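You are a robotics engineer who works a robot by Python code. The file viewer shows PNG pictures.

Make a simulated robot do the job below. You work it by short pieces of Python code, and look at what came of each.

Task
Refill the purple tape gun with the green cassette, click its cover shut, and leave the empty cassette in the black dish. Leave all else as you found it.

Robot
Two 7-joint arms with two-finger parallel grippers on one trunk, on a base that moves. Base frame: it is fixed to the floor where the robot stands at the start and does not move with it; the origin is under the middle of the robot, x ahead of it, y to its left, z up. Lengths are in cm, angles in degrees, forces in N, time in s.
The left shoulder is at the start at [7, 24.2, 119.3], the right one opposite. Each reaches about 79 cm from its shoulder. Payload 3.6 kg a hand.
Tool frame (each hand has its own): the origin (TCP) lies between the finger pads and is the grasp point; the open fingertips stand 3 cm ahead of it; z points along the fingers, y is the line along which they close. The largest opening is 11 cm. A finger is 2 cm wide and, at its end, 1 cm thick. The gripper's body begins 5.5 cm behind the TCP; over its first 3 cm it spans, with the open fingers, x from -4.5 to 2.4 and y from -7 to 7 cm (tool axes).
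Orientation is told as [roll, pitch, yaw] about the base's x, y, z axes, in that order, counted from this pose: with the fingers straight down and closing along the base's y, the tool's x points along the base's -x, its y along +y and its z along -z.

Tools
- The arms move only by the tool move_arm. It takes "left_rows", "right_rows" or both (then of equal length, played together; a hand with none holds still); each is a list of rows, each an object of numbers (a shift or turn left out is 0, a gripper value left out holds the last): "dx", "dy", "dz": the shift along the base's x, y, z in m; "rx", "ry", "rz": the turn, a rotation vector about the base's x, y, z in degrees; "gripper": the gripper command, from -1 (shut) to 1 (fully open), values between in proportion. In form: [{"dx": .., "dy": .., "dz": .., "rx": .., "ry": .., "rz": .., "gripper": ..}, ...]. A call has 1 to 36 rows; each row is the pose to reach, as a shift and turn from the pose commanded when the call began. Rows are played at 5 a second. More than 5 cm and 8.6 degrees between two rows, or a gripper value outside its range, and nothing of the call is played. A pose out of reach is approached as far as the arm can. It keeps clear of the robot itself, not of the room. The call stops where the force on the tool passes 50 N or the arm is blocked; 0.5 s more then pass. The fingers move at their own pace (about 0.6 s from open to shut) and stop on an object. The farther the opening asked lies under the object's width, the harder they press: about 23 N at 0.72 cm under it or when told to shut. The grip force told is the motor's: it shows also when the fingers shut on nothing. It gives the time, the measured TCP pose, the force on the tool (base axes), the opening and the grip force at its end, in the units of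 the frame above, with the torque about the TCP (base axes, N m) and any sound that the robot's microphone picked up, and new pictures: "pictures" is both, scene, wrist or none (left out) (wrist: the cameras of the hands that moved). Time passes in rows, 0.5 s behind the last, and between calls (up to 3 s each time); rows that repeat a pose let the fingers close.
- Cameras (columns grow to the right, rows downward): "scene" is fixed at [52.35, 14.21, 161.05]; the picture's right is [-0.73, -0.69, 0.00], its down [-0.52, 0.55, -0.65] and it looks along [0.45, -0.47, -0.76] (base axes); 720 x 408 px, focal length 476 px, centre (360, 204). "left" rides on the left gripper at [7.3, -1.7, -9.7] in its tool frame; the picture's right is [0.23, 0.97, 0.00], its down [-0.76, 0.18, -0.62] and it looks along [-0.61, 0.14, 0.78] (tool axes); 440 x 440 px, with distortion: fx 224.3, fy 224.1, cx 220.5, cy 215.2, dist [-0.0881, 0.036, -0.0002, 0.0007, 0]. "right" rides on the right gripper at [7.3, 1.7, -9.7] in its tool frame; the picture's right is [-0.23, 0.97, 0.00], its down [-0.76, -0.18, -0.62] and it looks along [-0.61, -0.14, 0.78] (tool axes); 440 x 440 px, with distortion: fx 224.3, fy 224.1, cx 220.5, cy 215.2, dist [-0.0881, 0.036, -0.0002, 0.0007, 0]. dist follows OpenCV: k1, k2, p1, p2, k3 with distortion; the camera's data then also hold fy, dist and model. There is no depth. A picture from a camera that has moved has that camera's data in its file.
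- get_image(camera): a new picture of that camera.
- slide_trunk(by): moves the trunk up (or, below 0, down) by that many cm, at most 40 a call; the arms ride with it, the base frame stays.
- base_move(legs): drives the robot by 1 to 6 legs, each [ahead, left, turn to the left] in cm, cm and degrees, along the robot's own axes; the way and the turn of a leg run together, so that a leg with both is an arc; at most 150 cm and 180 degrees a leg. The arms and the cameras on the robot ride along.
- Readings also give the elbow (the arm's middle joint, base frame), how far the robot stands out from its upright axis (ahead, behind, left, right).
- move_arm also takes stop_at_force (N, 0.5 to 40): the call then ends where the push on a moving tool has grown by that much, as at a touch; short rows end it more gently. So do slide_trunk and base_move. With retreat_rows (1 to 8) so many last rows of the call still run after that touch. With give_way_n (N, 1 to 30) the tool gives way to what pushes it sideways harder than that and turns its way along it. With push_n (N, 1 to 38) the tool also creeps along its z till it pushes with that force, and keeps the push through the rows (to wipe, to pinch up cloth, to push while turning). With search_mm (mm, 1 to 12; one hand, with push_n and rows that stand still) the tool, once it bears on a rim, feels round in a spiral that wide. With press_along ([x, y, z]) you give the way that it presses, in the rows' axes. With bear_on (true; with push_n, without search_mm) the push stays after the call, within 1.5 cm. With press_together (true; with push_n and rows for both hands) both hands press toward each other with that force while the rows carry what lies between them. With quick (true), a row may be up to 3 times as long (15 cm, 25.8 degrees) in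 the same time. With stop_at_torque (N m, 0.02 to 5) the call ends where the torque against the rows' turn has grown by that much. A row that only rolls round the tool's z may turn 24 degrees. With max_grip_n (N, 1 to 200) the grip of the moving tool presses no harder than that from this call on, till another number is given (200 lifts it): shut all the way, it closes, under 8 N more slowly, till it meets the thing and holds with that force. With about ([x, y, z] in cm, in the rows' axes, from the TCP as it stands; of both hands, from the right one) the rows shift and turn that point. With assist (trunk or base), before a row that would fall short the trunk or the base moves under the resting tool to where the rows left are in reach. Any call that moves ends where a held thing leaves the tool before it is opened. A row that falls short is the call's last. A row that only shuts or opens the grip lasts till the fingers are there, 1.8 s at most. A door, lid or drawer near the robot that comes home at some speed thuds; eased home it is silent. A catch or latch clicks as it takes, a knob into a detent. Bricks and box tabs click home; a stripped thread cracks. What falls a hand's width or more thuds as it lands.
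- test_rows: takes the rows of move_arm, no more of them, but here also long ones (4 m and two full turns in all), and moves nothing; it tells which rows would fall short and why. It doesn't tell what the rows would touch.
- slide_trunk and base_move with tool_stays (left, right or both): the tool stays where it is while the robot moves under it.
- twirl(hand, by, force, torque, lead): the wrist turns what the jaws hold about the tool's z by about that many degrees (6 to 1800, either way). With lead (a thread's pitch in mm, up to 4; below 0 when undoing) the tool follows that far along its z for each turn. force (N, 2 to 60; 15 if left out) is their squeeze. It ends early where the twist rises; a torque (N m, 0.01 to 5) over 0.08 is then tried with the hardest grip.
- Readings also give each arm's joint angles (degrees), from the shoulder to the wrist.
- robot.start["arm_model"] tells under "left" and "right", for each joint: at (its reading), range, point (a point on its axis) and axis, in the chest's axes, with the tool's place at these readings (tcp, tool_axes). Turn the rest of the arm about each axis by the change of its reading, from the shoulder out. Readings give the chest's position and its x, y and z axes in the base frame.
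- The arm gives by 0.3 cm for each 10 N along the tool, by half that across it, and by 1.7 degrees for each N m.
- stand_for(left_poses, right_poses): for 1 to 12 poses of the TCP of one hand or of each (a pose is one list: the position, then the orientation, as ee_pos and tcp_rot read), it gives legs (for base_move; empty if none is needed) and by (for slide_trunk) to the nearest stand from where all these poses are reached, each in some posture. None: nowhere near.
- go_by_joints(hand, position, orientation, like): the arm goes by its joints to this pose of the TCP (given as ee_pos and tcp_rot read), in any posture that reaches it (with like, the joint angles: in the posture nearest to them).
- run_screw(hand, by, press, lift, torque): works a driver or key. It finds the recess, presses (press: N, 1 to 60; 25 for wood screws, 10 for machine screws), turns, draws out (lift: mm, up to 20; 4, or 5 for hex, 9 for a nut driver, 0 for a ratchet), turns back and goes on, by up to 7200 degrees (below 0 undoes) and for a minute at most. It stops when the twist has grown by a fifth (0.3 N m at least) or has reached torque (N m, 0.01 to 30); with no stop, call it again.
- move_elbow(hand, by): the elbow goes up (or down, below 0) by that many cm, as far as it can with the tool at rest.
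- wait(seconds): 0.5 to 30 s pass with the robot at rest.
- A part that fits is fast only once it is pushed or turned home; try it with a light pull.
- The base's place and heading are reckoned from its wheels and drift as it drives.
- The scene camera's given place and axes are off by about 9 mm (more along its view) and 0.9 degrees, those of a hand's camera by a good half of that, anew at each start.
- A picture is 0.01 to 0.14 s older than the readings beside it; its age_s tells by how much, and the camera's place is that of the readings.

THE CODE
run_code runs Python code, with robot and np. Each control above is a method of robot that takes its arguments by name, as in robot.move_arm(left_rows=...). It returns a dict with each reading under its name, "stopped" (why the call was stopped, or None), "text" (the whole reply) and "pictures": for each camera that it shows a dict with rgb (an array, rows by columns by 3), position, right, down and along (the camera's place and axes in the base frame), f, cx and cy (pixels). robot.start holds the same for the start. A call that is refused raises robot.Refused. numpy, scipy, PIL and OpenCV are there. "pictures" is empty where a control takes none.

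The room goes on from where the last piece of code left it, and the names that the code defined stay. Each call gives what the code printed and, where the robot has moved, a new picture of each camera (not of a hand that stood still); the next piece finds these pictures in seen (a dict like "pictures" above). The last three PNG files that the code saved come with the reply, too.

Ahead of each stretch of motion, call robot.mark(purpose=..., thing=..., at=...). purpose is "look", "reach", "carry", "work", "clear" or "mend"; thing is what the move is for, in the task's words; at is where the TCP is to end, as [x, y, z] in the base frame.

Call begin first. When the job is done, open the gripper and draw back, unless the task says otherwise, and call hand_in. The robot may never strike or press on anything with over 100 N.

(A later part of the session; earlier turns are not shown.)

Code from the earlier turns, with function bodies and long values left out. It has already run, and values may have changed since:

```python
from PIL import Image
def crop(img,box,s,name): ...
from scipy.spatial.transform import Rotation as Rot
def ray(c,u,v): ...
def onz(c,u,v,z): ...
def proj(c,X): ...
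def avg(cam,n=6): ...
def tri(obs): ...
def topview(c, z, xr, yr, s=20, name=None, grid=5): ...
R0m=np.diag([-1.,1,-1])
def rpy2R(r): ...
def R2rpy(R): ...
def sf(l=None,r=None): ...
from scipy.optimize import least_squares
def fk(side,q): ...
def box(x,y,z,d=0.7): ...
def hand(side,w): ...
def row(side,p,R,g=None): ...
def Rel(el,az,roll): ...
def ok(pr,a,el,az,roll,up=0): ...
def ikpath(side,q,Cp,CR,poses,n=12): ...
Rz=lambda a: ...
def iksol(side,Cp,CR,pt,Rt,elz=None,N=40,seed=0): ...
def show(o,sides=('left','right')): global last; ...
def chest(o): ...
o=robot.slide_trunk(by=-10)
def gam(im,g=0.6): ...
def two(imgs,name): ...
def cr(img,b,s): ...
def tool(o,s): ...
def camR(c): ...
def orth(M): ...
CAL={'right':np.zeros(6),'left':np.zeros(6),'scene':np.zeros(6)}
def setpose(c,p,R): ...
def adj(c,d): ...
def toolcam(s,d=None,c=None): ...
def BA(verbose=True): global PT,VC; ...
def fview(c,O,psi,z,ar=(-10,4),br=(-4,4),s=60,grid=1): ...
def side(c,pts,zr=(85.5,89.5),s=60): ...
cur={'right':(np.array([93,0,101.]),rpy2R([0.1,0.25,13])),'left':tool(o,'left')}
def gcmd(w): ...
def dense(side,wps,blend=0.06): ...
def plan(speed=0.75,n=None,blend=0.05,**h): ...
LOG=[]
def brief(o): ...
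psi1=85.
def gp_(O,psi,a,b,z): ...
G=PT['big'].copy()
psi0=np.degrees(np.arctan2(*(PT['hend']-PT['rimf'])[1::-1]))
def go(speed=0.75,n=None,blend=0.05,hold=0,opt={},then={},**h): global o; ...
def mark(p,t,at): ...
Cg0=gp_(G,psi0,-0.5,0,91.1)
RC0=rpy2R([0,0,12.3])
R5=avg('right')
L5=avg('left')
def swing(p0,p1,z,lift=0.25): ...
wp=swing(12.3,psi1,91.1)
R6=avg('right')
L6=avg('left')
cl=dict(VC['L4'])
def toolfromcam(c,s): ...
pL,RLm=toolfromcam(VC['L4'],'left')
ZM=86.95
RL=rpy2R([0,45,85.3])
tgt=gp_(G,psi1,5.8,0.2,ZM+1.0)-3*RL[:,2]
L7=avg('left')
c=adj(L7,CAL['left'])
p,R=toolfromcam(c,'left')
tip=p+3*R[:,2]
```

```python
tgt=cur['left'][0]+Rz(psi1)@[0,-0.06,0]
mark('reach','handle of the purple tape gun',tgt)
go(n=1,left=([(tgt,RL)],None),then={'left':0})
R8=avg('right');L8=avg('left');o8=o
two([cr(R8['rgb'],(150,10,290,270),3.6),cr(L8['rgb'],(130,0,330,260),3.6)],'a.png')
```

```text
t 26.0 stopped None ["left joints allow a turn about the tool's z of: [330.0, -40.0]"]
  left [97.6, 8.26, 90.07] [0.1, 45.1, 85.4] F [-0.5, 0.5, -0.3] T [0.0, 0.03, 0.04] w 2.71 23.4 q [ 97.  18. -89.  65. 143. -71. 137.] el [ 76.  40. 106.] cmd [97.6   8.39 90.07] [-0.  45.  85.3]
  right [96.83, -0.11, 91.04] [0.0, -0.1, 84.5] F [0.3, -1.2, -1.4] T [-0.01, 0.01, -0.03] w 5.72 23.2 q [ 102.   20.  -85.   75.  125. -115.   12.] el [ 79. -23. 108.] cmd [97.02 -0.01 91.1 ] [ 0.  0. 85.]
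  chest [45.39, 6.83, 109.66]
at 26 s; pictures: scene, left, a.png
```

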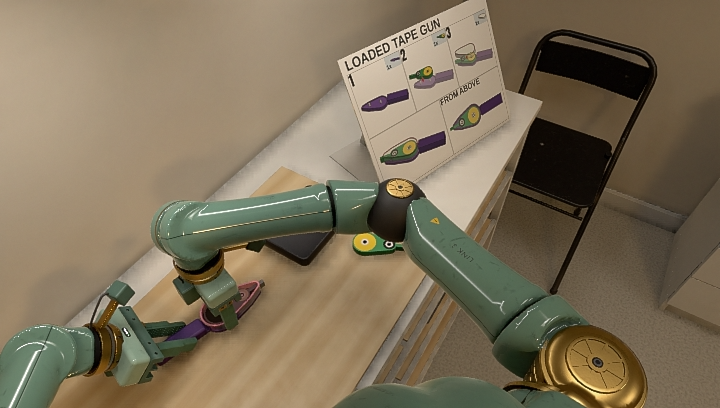

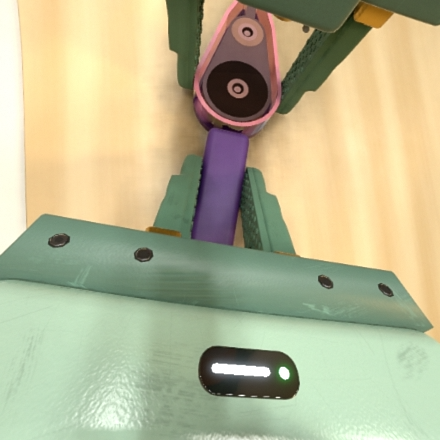

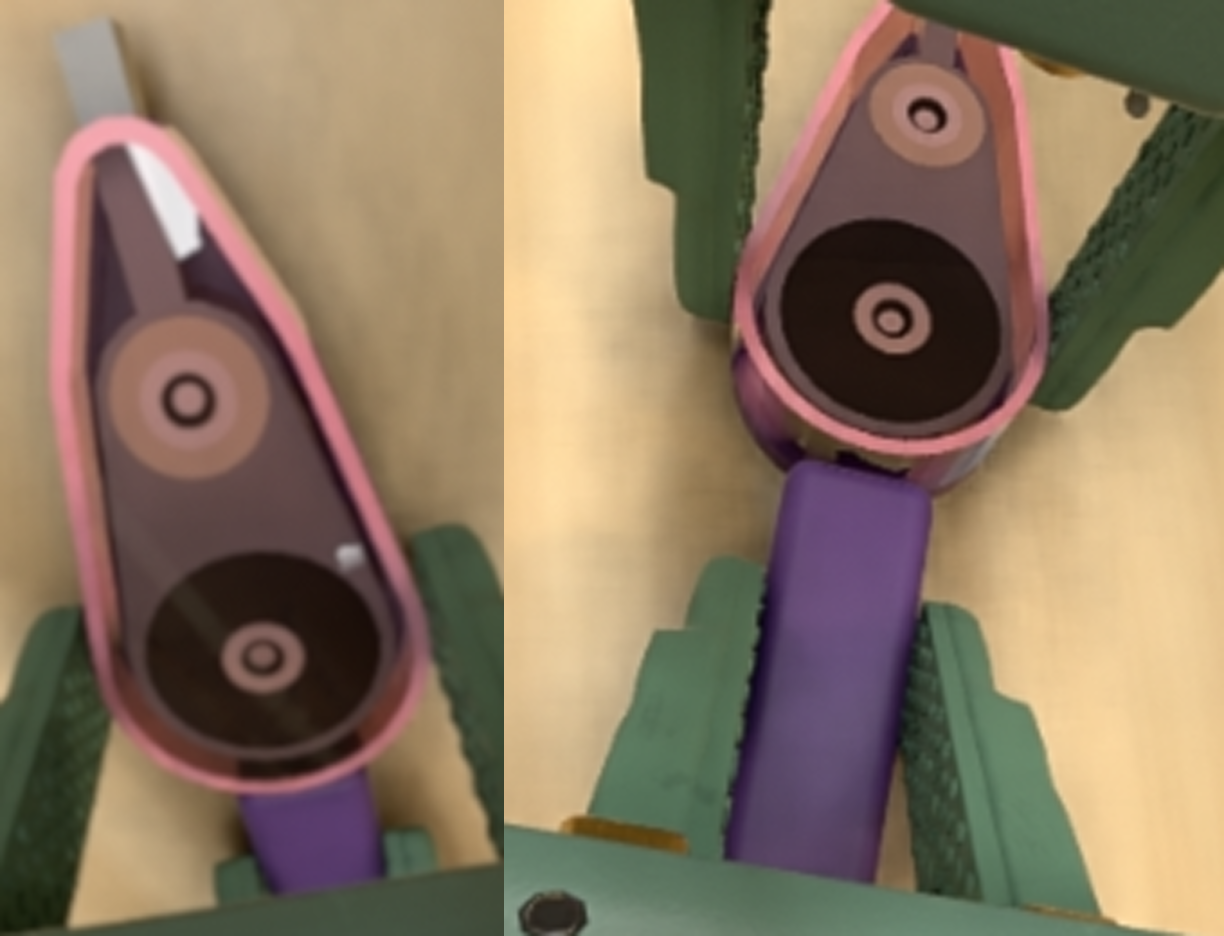

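```python
Cseat=(cur['right'][0].copy(),cur['right'][1].copy())
mark('work','cover of the purple tape gun',Cseat[0]+[0,0,1.3])
go(n=6,right=([(Cseat[0]+[0,0,1.3],Cseat[1])],None),left=([(cur['left'][0]-[0,0,0.12],RL)],None),opt=dict(stop_at_force=25))
R9=avg('right');L9=avg('left');o9=o
two([cr(R9['rgb'],(150,10,290,270),3.6),cr(L9['rgb'],(130,0,330,260),3.6)],'a.png')
```

```text
t 27.6 stopped None ["left joints allow a turn about the tool's z of: [330.0, -40.0]", "right joints allow a turn about the tool's z of: [190.0, -210.0]", 'heard: pop']
  left [97.6, 8.4, 90.0] [0.0, 45.5, 85.6] F [1.5, 3.5, 1.4] T [-0.22, -0.01, 0.08] w 2.71 22.9 q [ 97.  18. -89.  65. 143. -71. 137.] el [ 76.  40. 106.] cmd [97.6   8.39 89.95] [-0.  45.  85.3]
  right [97.01, -0.08, 92.37] [0.1, -0.1, 84.4] F [-0.8, -4.2, -2.7] T [-0.01, 0.01, -0.04] w 5.72 22.4 q [ 104.   19.  -85.   75.  127. -116.   13.] el [ 79. -23. 109.] cmd [97.02 -0.01 92.4 ] [ 0.  0. 85.]
  chest [45.38, 6.83, 109.66]
at 28 s; pictures: scene, right, a.png
```

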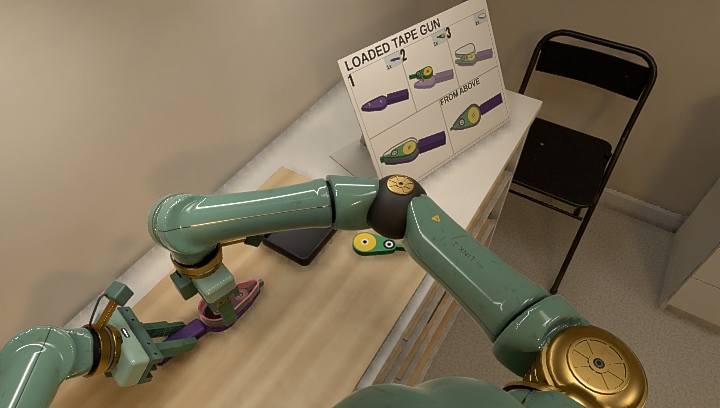

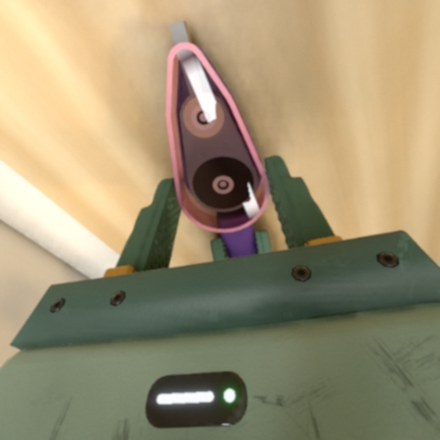

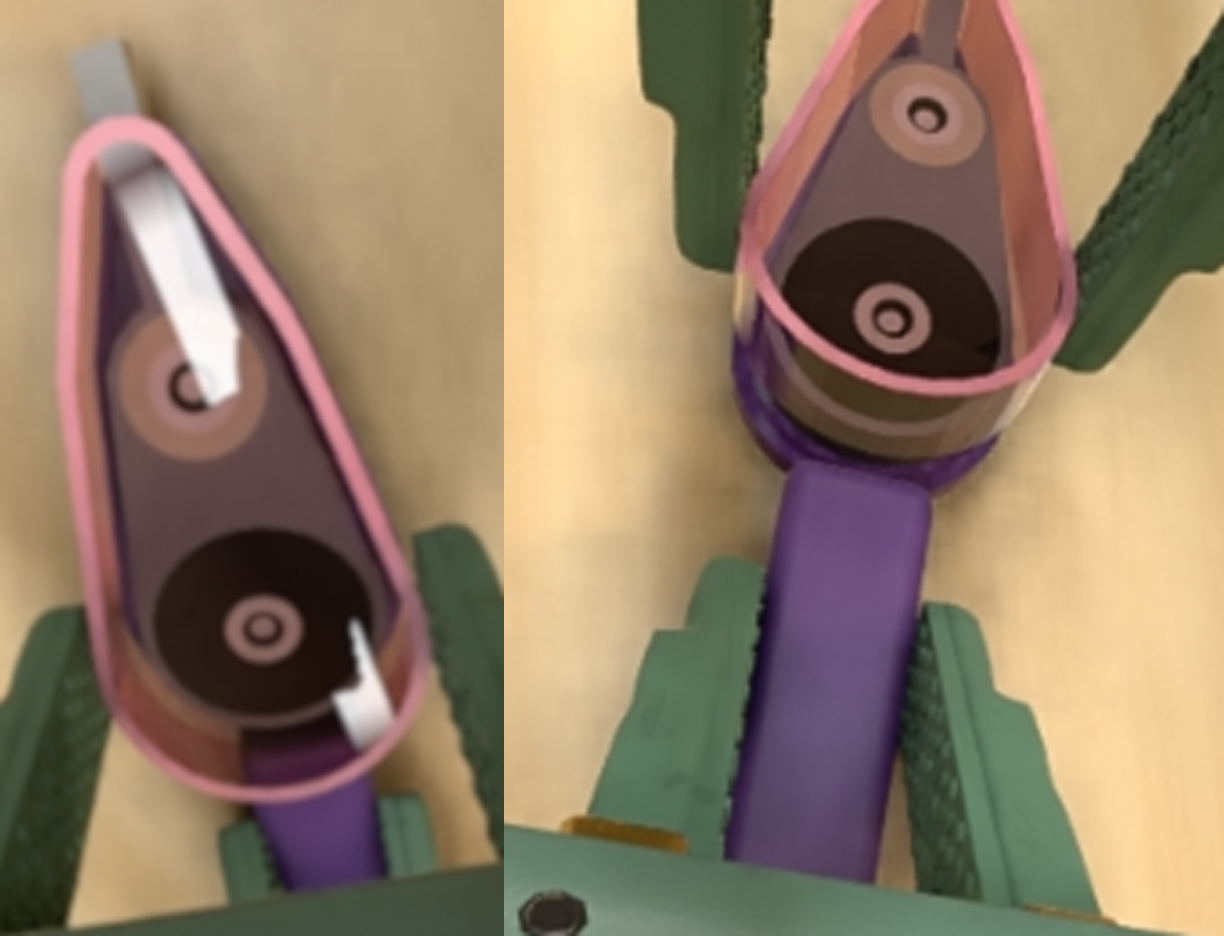

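```python
from scipy.ndimage import map_coordinates,gaussian_filter
from scipy.optimize import minimize
TC=toolcam('right')
# cover frame = right tool frame flipped: a=-x,b=y,h=-z
F=R0m
def hcam(img,base=None):
    b=base or TC;c=setpose(b,F@b['position'],F@camR(b));c['rgb']=img['rgb'];return c
hc=-1.9
two([fview(hcam(r),[0.5,0,0],0,hc,ar=(-9.5,3.5),br=(-3.3,3.3),s=70) for r in(R5,R8,R9)],'a.png')
```

```text
at 28 s; pictures: a.png
```

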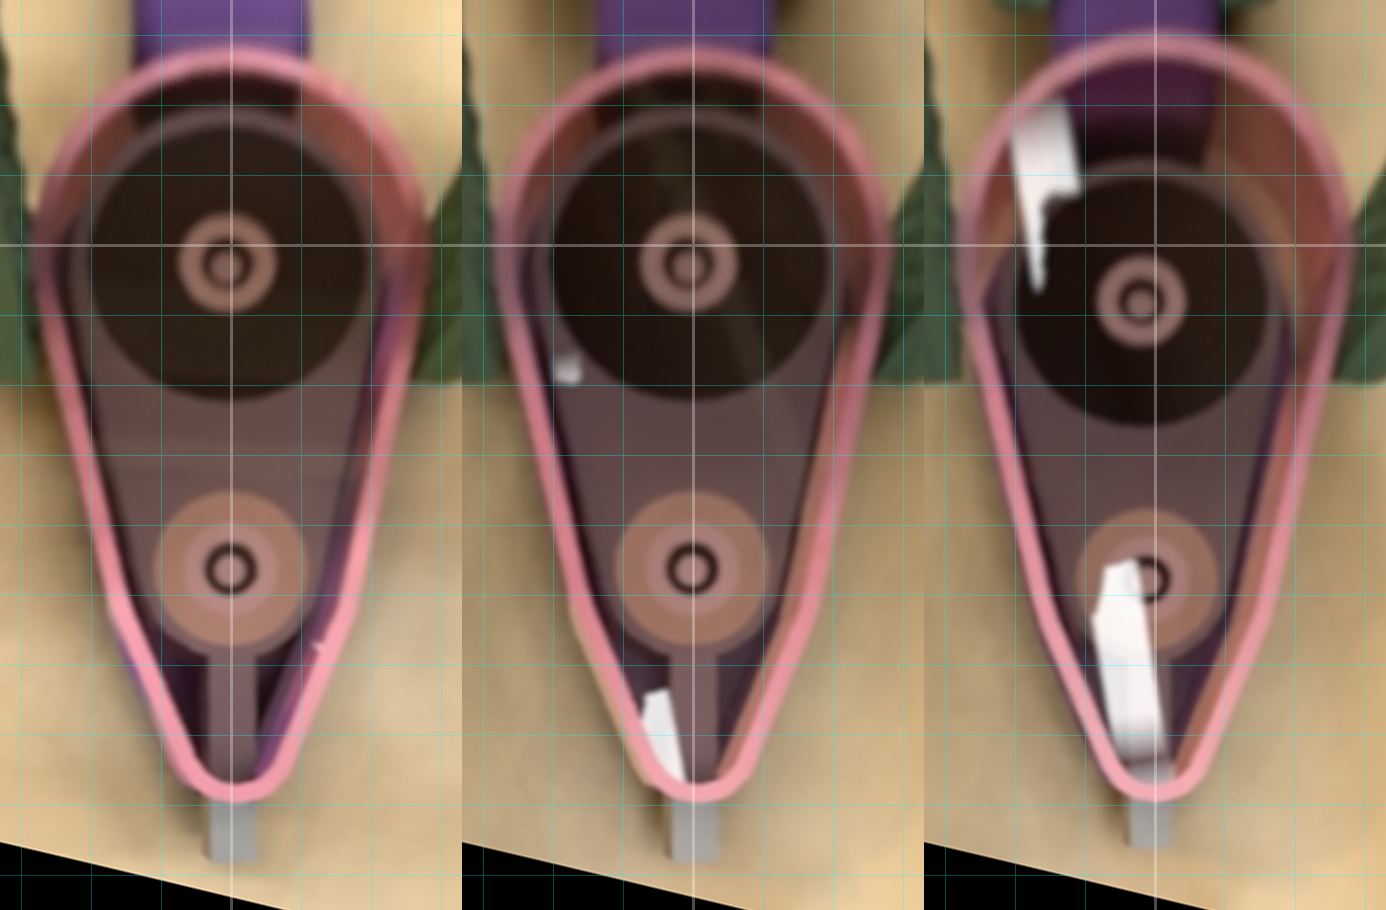

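```python
A1=Rz(psi1)[:,0];B1=Rz(psi1)[:,1];Z=np.array([0,0,1.]);RC=Cseat[1]
park=np.array([87.5,-3.5,90.65])
p=cur['right'][0]
mark('carry','cover of the purple tape gun',park)
go(n=14,right=([(p-0.2*A1+0.3*Z,RC),(p-0.3*A1+3.0*Z,RC),(park+[1.5,.5,4.2],RC),(park+1.5*Z,RC)],None),blend=0.04)
R10=avg('right');L10=avg('left');o10=o
two([cr(R10['rgb'],(150,10,290,270),3.6),cr(gam(L10['rgb'],.8),(170,0,310,160),6)],'a.png')
```

```text
t 30.8 stopped None ["right joints allow a turn about the tool's z of: [180.0, -230.0]"]
  left [97.51, 8.13, 90.02] [0.1, 45.1, 85.4] F [0.3, 0.5, 0.3] T [0.04, -0.01, 0.02] w 2.71 23.1 q [ 97.  18. -89.  65. 143. -71. 137.] el [ 76.  39. 105.] cmd [97.6   8.39 89.95] [-0.  45.  85.3]
  right [87.49, -3.6, 92.14] [0.0, -0.2, 84.8] F [-0.1, -0.9, -0.1] T [0.02, 0.03, 0.0] w 5.72 23.3 q [ 106.   34.  -88.  105.  129. -113.   27.] el [ 77. -31. 110.] cmd [87.5  -3.5  92.15] [ 0.  0. 85.]
  chest [45.37, 6.82, 109.66]
at 31 s; pictures: scene, right, a.png
```

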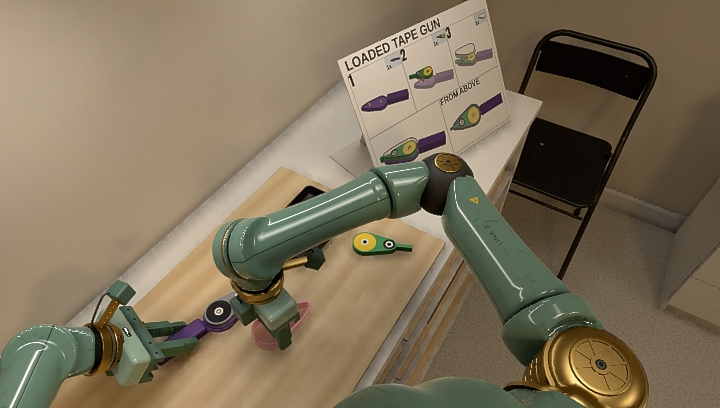

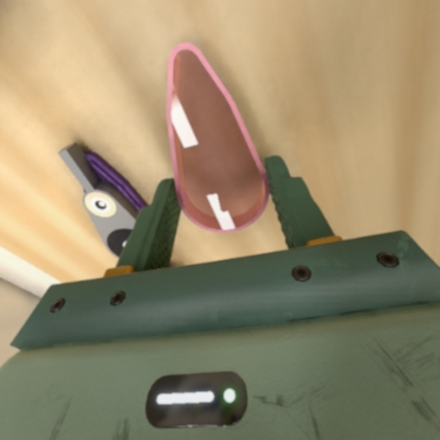

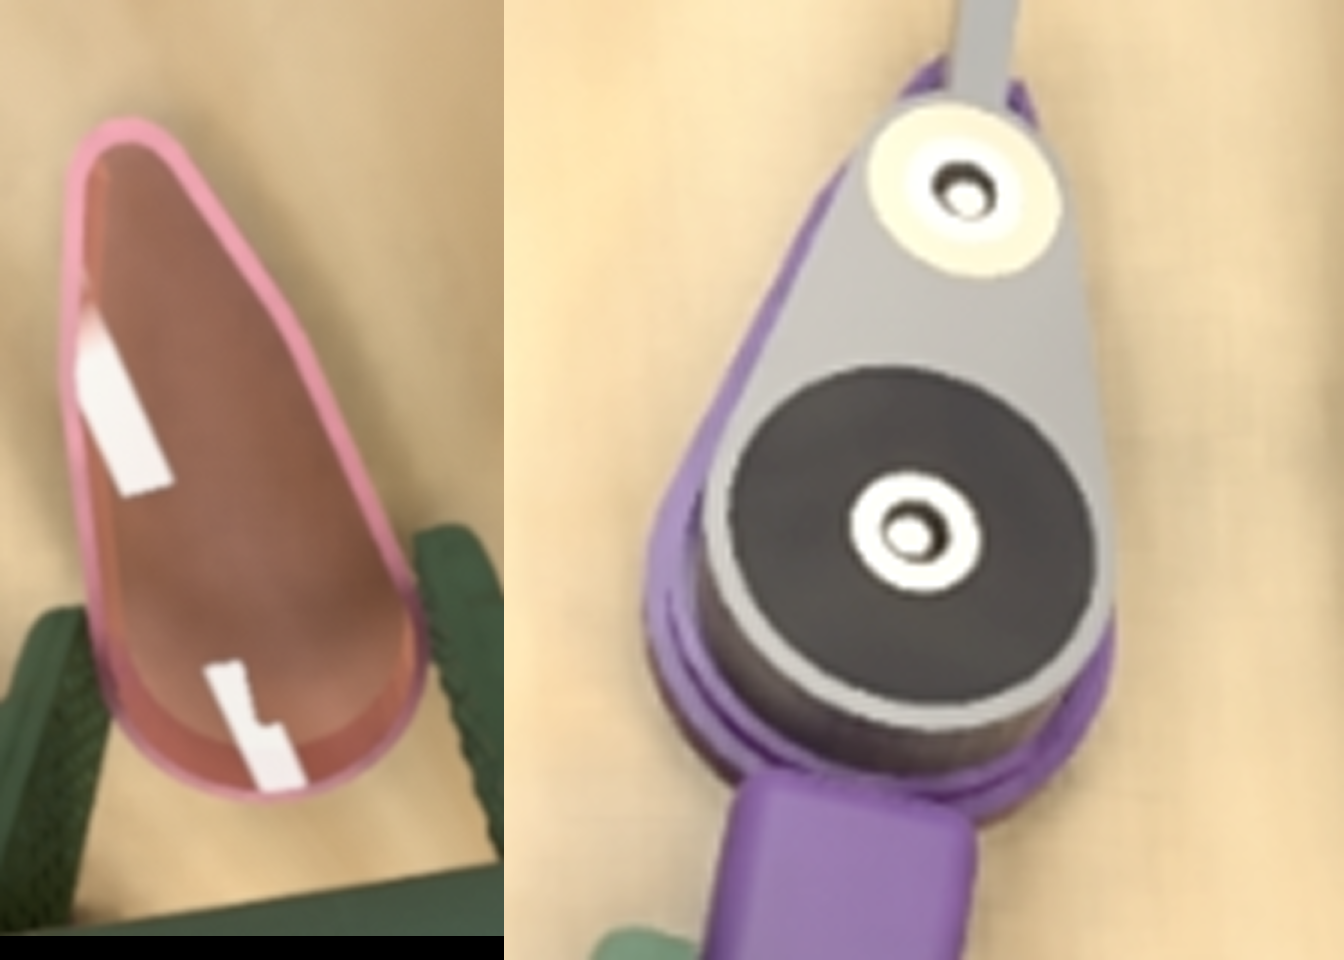

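```python
go(n=6,right=([(park-0.1*Z,RC)],None),opt=dict(stop_at_force=7))
R11=avg('right');o11=o
two([fview(hcam(r),[0.5,0,0],0,hc,ar=(-9.5,3.5),br=(-3.3,3.3),s=70) for r in(R8,R11)]+[cr(gam(R11['rgb'],.7),(30,130,150,280),5)],'a.png')
```

```text
t 32.4 stopped None ["right joints allow a turn about the tool's z of: [180.0, -230.0]"]
  left [97.5, 8.15, 90.02] [0.1, 45.1, 85.4] F [-0.7, -0.2, 1.8] T [0.05, -0.03, -0.01] w 2.71 23.3 q [ 97.  18. -89.  65. 143. -71. 137.] el [ 76.  39. 105.] cmd [97.6   8.39 89.95] [-0.  45.  85.3]
  right [87.27, -3.5, 90.56] [-0.1, -0.1, 84.8] F [1.0, 0.2, 0.4] T [-0.07, 0.0, 0.0] w 5.72 23.1 q [ 103.   34.  -88.  106.  126. -111.   26.] el [ 77. -31. 109.] cmd [87.5  -3.5  90.55] [ 0.  0. 85.]
  chest [45.36, 6.83, 109.66]
at 32 s; pictures: scene, right, a.png
```

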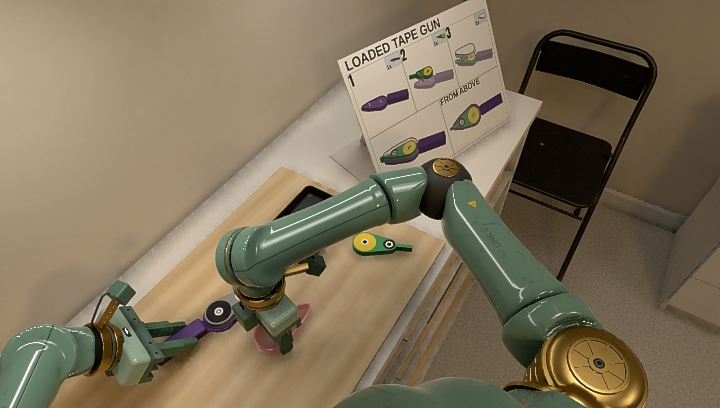

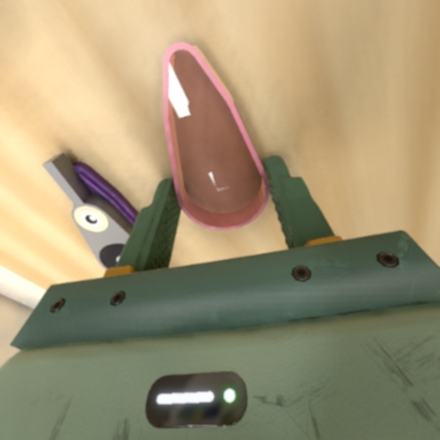

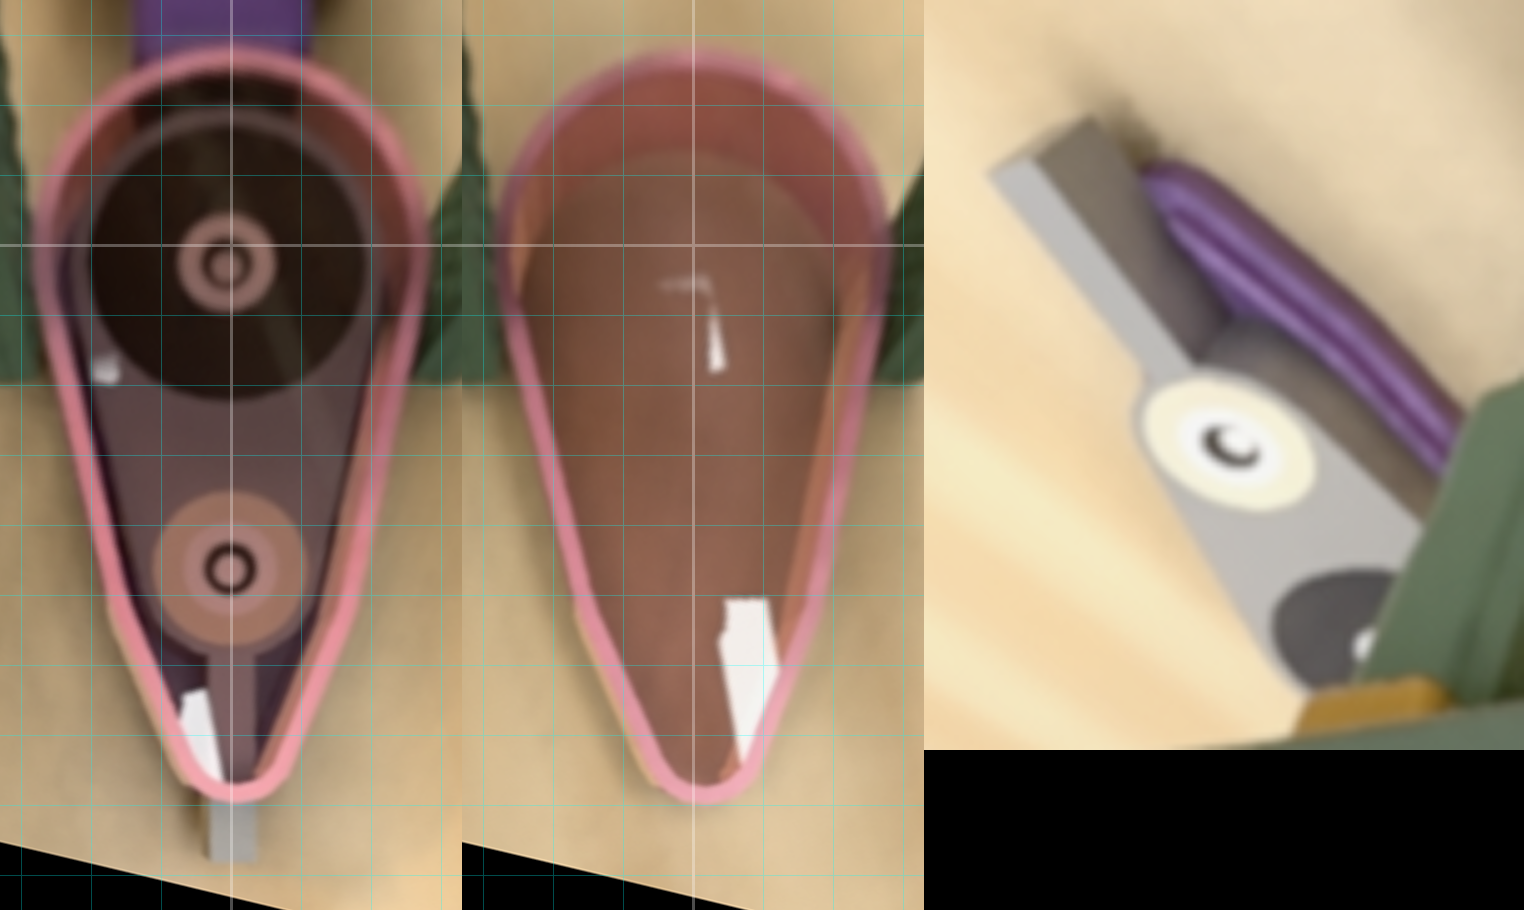

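```python
c10=adj(R10,CAL['right']);c11=adj(R11,CAL['right']);cL=adj(L10,CAL['left']);c8=adj(R8,CAL['right'])
print('L',onz(cL,170+(915-504)/6,532/6,88.65),onz(cL,170+(964-504)/6,189/6,88.65))
print('R8',onz(c8,150+263/3.6,10+657/3.6,88.65),onz(c8,150+189/3.6,10+399/3.6,88.65))
s11=onz(c11,30+(1230-924)/5,130+445/5,88.65);print(s11, tri([(c11,30+(1230-924)/5,130+445/5),(c8,150+189/3.6,10+399/3.6),(cL,170+(964-504)/6,189/6)]))
G11=s11+4.57*A1;c11['rgb']=gam(c11['rgb'],.7)
two([fview(c11,G11,psi1,z,ar=(-9.5,-1),br=(-1.5,4),s=80) for z in(88.65,87.75,87.45)],'a.png')
print(c11['position'],Rz(psi1).T@(c11['position']-G11))
```

```text
L [96.89  0.35 88.65] [96.63 -4.25 88.65]
R8 [96.85  0.55 88.65] [96.45 -4.06 88.65]
[96.58 -4.16 88.65] (array([96.54, -4.14, 88.7 ]), [array([0.2, 0.6]), array([-2.3, -0.7]), array([1.3, 1. ])])
[ 84.96 -10.49 100.3 ] [-11.89  11.02  11.65]
at 32 s; pictures: a.png
```

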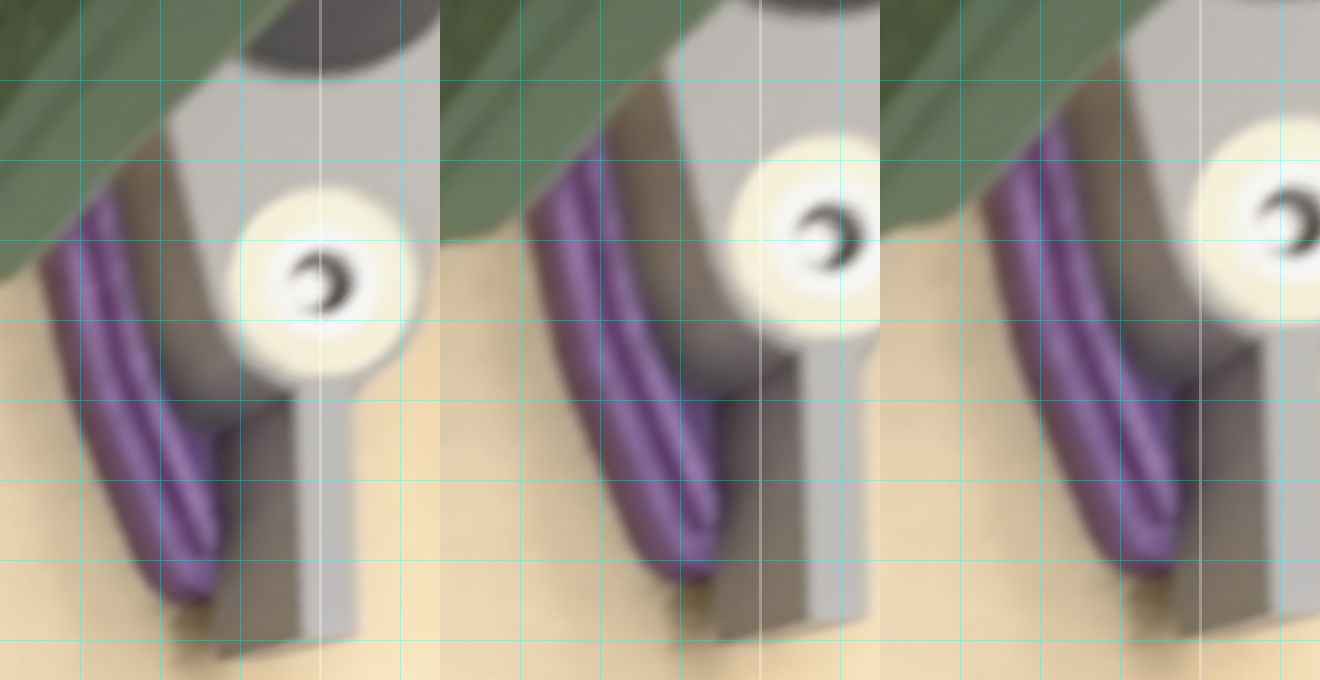

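```python
def plan(speed=0.75,n=None,blend=0.05,**h):
    D={s:dense(s,v[0],blend) for s,v in h.items()}
    n=n or int(min(36,max(2,np.ceil(max(d[2] for d in D.values())*1.35/speed))))
    u=np.arange(1,n+1)/n;u=0.35*u+0.65*(3*u*u-2*u**3);out={}
    for sd,(s,X,_) in D.items():
        rows=[]
        for ui in u:
            w=h[sd][1](ui) if callable(h[sd][1]) else h[sd][1]
            x=np.array([np.interp(ui,s,X[:,j]) for j in range(6)])
            rows.append(row(sd,x[:3],Rot.from_rotvec(x[3:]).as_matrix()@cur[sd][1],None if w is None else gcmd(w)))
        out[sd+'_rows']=rows
    return out
def grip(side,w,**kw):
    global o
    o=robot.move_arm(**{side+'_rows':[{'gripper':gcmd(w)}]},**kw);brief(o)
parkpose=cur['right'][0].copy()
mark('clear','cover of the purple tape gun',parkpose)
grip('right',7.2)
R12=avg('right');o12=o
Kseat=Cseat[0]-2.6*A1;RK=rpy2R([0,0,85.5])
mark('reach','empty cassette',Kseat)
go(n=13,blend=0.04,right=([(parkpose+3.0*Z,RC),(Kseat+2.6*Z,RK),(Kseat,RK)],lambda u:7.2 if u<0.35 else 6.0))
R13=avg('right');L13=avg('left');o13=o
two([fview(hcam(R13),[3,0,0],0,-2.4,ar=(-9.5,3.5),br=(-4,4),s=70),cr(gam(L13['rgb'],.8),(170,0,330,160),5)],'a.png')
```

```text
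t 33.0 stopped None ['left_mean force: [-0.06, 0.2, 0.39]', 'right_mean force: [0.03, 0.31, 0.58]', "right joints allow a turn about the tool's z of: [180.0, -230.0]"]
  left [97.51, 8.13, 90.02] [0.1, 45.1, 85.4] F [0.1, -0.3, 0.4] T [0.04, -0.03, 0.02] w 2.71 23.0 q [ 97.  18. -89.  65. 143. -71. 137.] el [ 76.  39. 105.] cmd [97.6   8.39 89.95] [-0.  45.  85.3]
  right [87.25, -3.5, 90.54] [-0.1, -0.1, 84.8] F [0.7, -0.4, 0.8] T [-0.02, 0.01, 0.03] w 7.22 0.1 q [ 104.   34.  -88.  106.  126. -111.   27.] el [ 76. -30. 109.] cmd [87.5  -3.5  90.55] [ 0.  0. 85.]
  chest [45.37, 6.83, 109.66]
t 36.0 stopped None ["right joints allow a turn about the tool's z of: [190.0, -210.0]"]
  left [97.51, 8.13, 90.02] [0.1, 45.1, 85.4] F [-0.6, -1.2, 0.1] T [0.05, -0.02, 0.04] w 2.71 23.5 q [ 97.  18. -89.  65. 143. -71. 137.] el [ 76.  39. 105.] cmd [97.6   8.39 89.95] [-0.  45.  85.3]
  right [96.49, -2.69, 91.15] [-0.1, -0.3, 85.2] F [0.1, -0.3, 0.1] T [0.04, -0.02, 0.0] w 6.02 0.1 q [ 102.   24.  -86.   80.  126. -114.   11.] el [ 79. -26. 108.] cmd [96.79 -2.6  91.1 ] [ 0.   0.  85.5]
  chest [45.37, 6.82, 109.66]
at 36 s; pictures: scene, right, a.png
```

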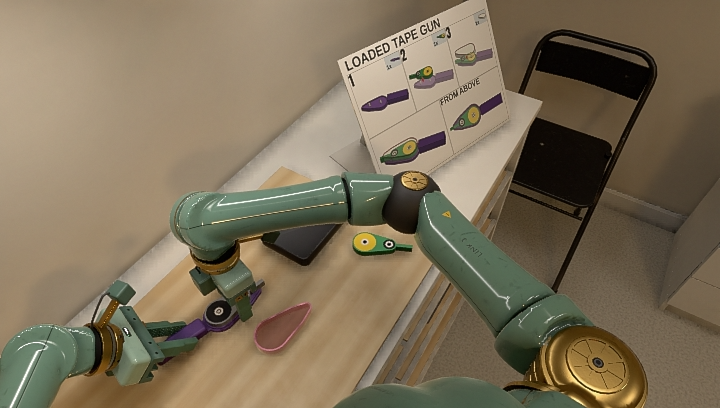

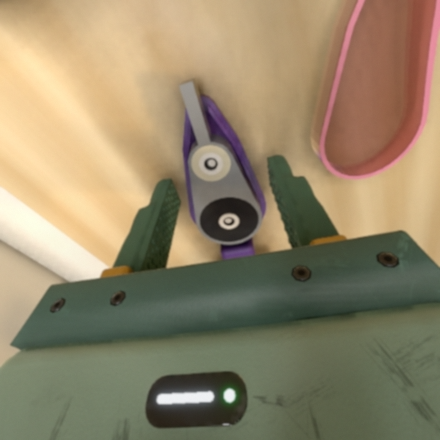

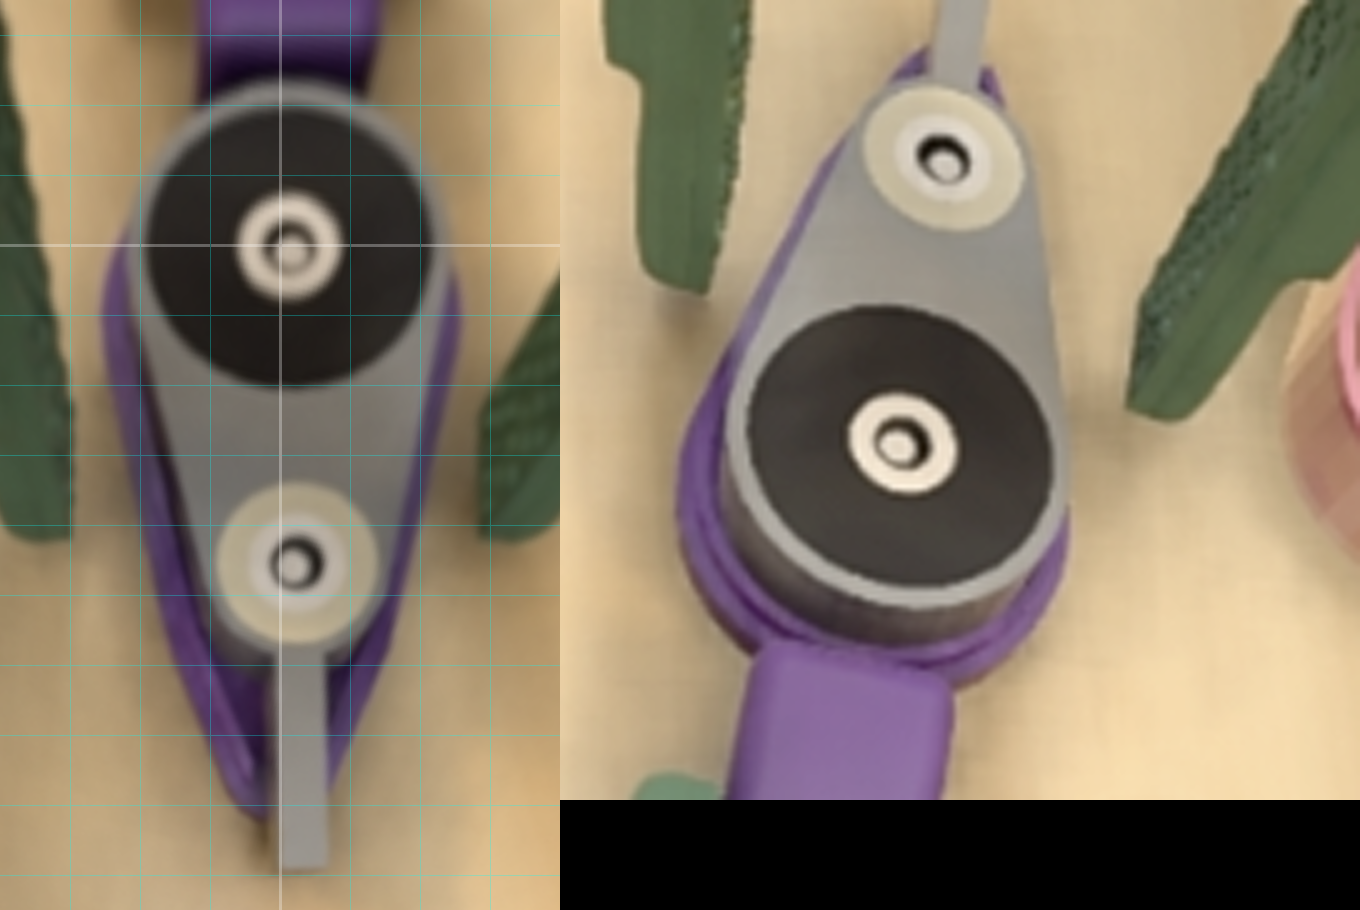

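```python
Kseat=Kseat-0.18*B1;RK=rpy2R([0,0,86.5])
mark('reach','empty cassette',Kseat)
go(n=1,right=([(Kseat,RK)],None),then={'right':0})
R14=avg('right');L14=avg('left');o14=o
def circ(c,p,r,z,sign=None,ang=(0,360),w=0.22):
    img=c['rgb'].astype(float);p=np.array(p[:2],float)
    th=np.radians(np.arange(ang[0],ang[1],4));U=np.c_[np.cos(th),np.sin(th)]
    for it in range(4):
        rr=r+np.linspace(-w,w,45);W=p+U[:,None,:]*rr[None,:,None]
        uv=proj(c,np.c_[W.reshape(-1,2),np.full(W.size//2,z)])-.5
        I=np.stack([map_coordinates(img[...,k],[uv[:,1],uv[:,0]],order=3) for k in range(3)],-1).reshape(len(th),len(rr),3)
        g=np.linalg.norm(np.gradient(I,axis=1),axis=2);g=np.clip(g-0.6*g.max(1,keepdims=True),0,None)
        E=p+U*((g*rr).sum(1)/g.sum(1))[:,None]
        s=least_squares(lambda x:np.linalg.norm(E-x[:2],axis=1)-x[2],[*p,r],loss='soft_l1',f_scale=.02);p,r=s.x[:2],s.x[2]
    return np.r_[p,r,np.median(abs(s.fun))]
np.set_printoptions(precision=3)
for r in(R13,R14):
    c=hcam(r);b0=-.15 if r is R13 else 0
    print(circ(c,(3,b0),2.03,-2.4),circ(c,(3,b0),.75,-2.4,w=.15),circ(c,(-1.55,b0),.4,-2.4,w=.12))
two([fview(hcam(R14),[3,0,0],0,-2.4,ar=(-9.5,3.5),br=(-4,4),s=70),cr(gam(L14['rgb'],.8),(170,0,330,160),5)],'a.png')
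```

```text
t 37.5 stopped None ["right joints allow a turn about the tool's z of: [200.0, -210.0]"]
  left [97.5, 8.13, 90.02] [0.1, 45.1, 85.4] F [-0.8, 0.2, 0.2] T [0.08, -0.03, 0.0] w 2.71 23.7 q [ 97.  18. -89.  65. 143. -71. 137.] el [ 76.  39. 105.] cmd [97.6   8.39 89.95] [-0.  45.  85.3]
  right [96.67, -2.68, 91.07] [-0.2, -0.1, 86.5] F [-0.1, -0.2, -0.5] T [0.02, -0.01, -0.01] w 3.78 23.1 q [ 102.   24.  -85.   79.  126. -114.    9.] el [ 79. -26. 108.] cmd [96.97 -2.62 91.1 ] [ 0.   0.  86.5]
  chest [45.37, 6.83, 109.66]
[ 2.973 -0.122  2.029  0.009] [ 2.987 -0.123  0.731  0.003] [-1.533 -0.25   0.365  0.005]
[ 3.025 -0.024  2.038  0.007] [ 3.034 -0.021  0.734  0.006] [-1.53  -0.014  0.379  0.005]
at 38 s; pictures: scene, right, a.png
```

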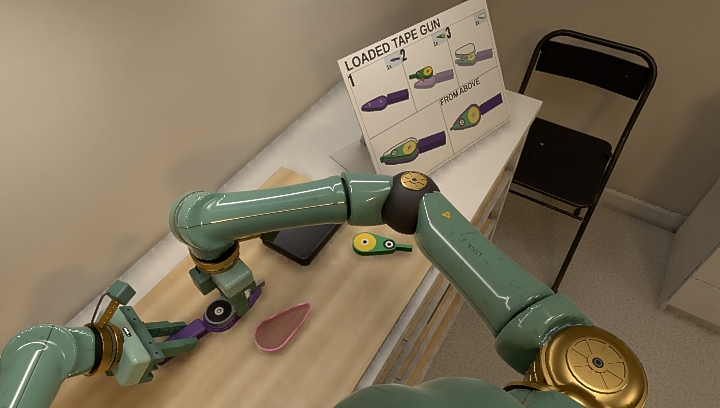

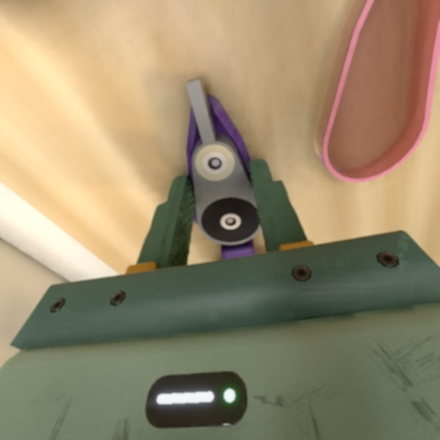

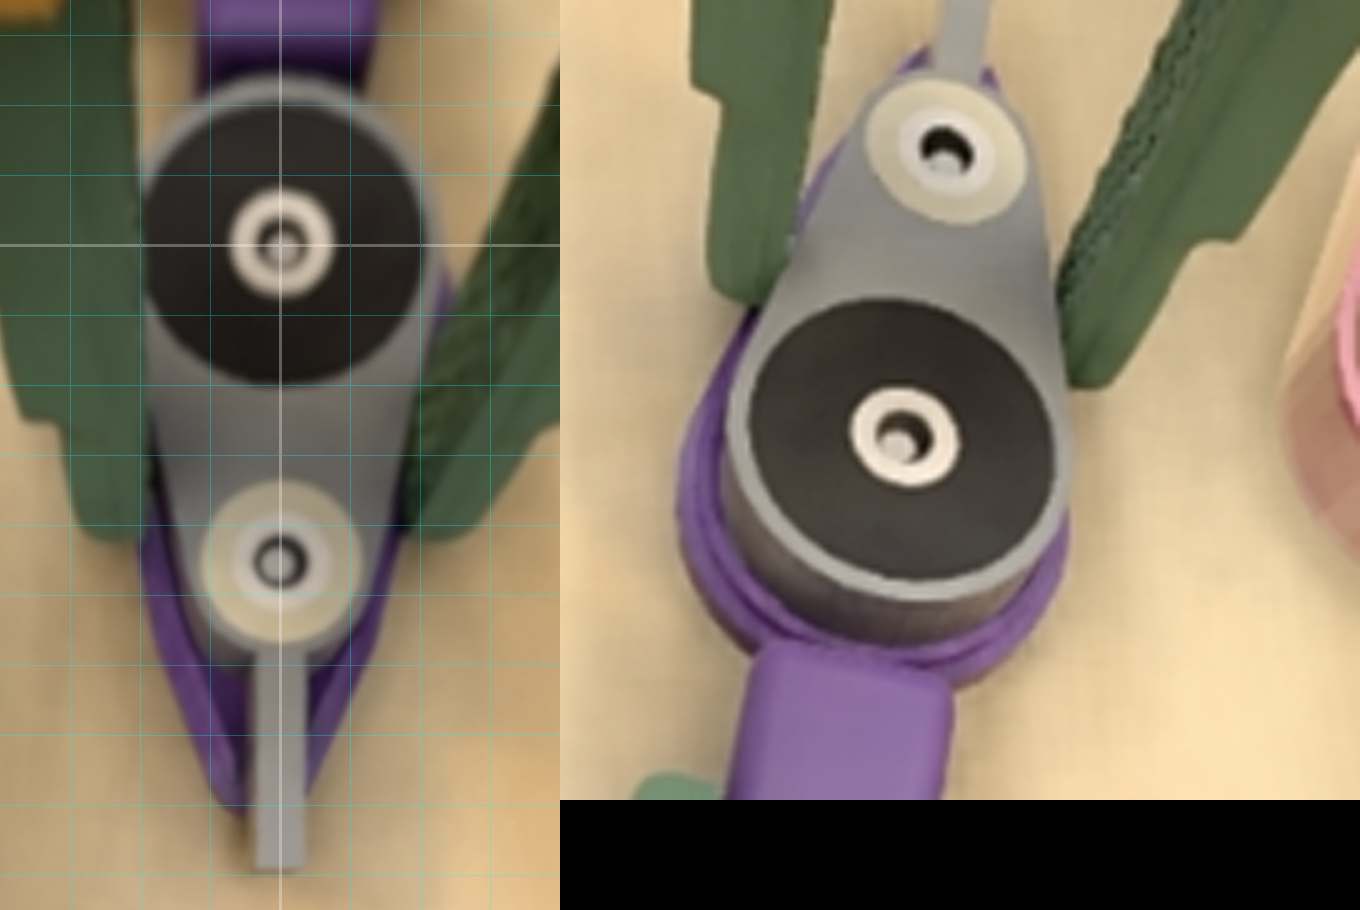

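```python
mark('carry','empty cassette',Kseat+1.7*Z)
go(n=5,right=([(Kseat+1.7*Z,RK)],None),opt=dict(stop_at_force=20))
R15=avg('right');L15=avg('left');o15=o
c=hcam(R15);print(circ(c,(3,0),2.03,-2.4),circ(c,(3,0),.75,-2.4,w=.15),circ(c,(-1.55,0),.4,-2.4,w=.12))
two([fview(hcam(R15),[3,0,0],0,-2.4,ar=(-9.5,3.5),br=(-4,4),s=70),cr(gam(L15['rgb'],.8),(170,0,330,160),5)],'a.png')
ims=[]
for v in('R2','S0','R1'):
    c=dict(VC[v]);c['rgb']=gam(c['rgb']);ims.append(topview(c,89.4,(80,110),(-36,-10),19,grid=2))
two(ims,'b.png')
```

```text
t 39.0 stopped None ["right joints allow a turn about the tool's z of: [200.0, -210.0]"]
  left [97.51, 8.14, 90.02] [0.0, 45.1, 85.4] F [0.7, -0.2, 1.4] T [0.02, -0.05, 0.02] w 2.71 22.4 q [ 97.  18. -89.  65. 143. -71. 137.] el [ 76.  39. 105.] cmd [97.604  8.392 89.951] [-0.  45.  85.3]
  right [96.68, -2.6, 92.6] [-0.2, -0.1, 86.5] F [-0.7, -0.6, -0.7] T [0.01, -0.01, -0.05] w 3.78 22.9 q [ 104.   24.  -85.   78.  128. -116.   10.] el [ 79. -25. 110.] cmd [96.973 -2.616 92.8  ] [ 0.   0.  86.5]
  chest [45.37, 6.83, 109.66]
[ 3.026 -0.027  2.038  0.007] [ 3.036 -0.021  0.735  0.005] [-1.515 -0.012  0.371  0.002]
at 39 s; pictures: scene, right, a.png, b.png
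```

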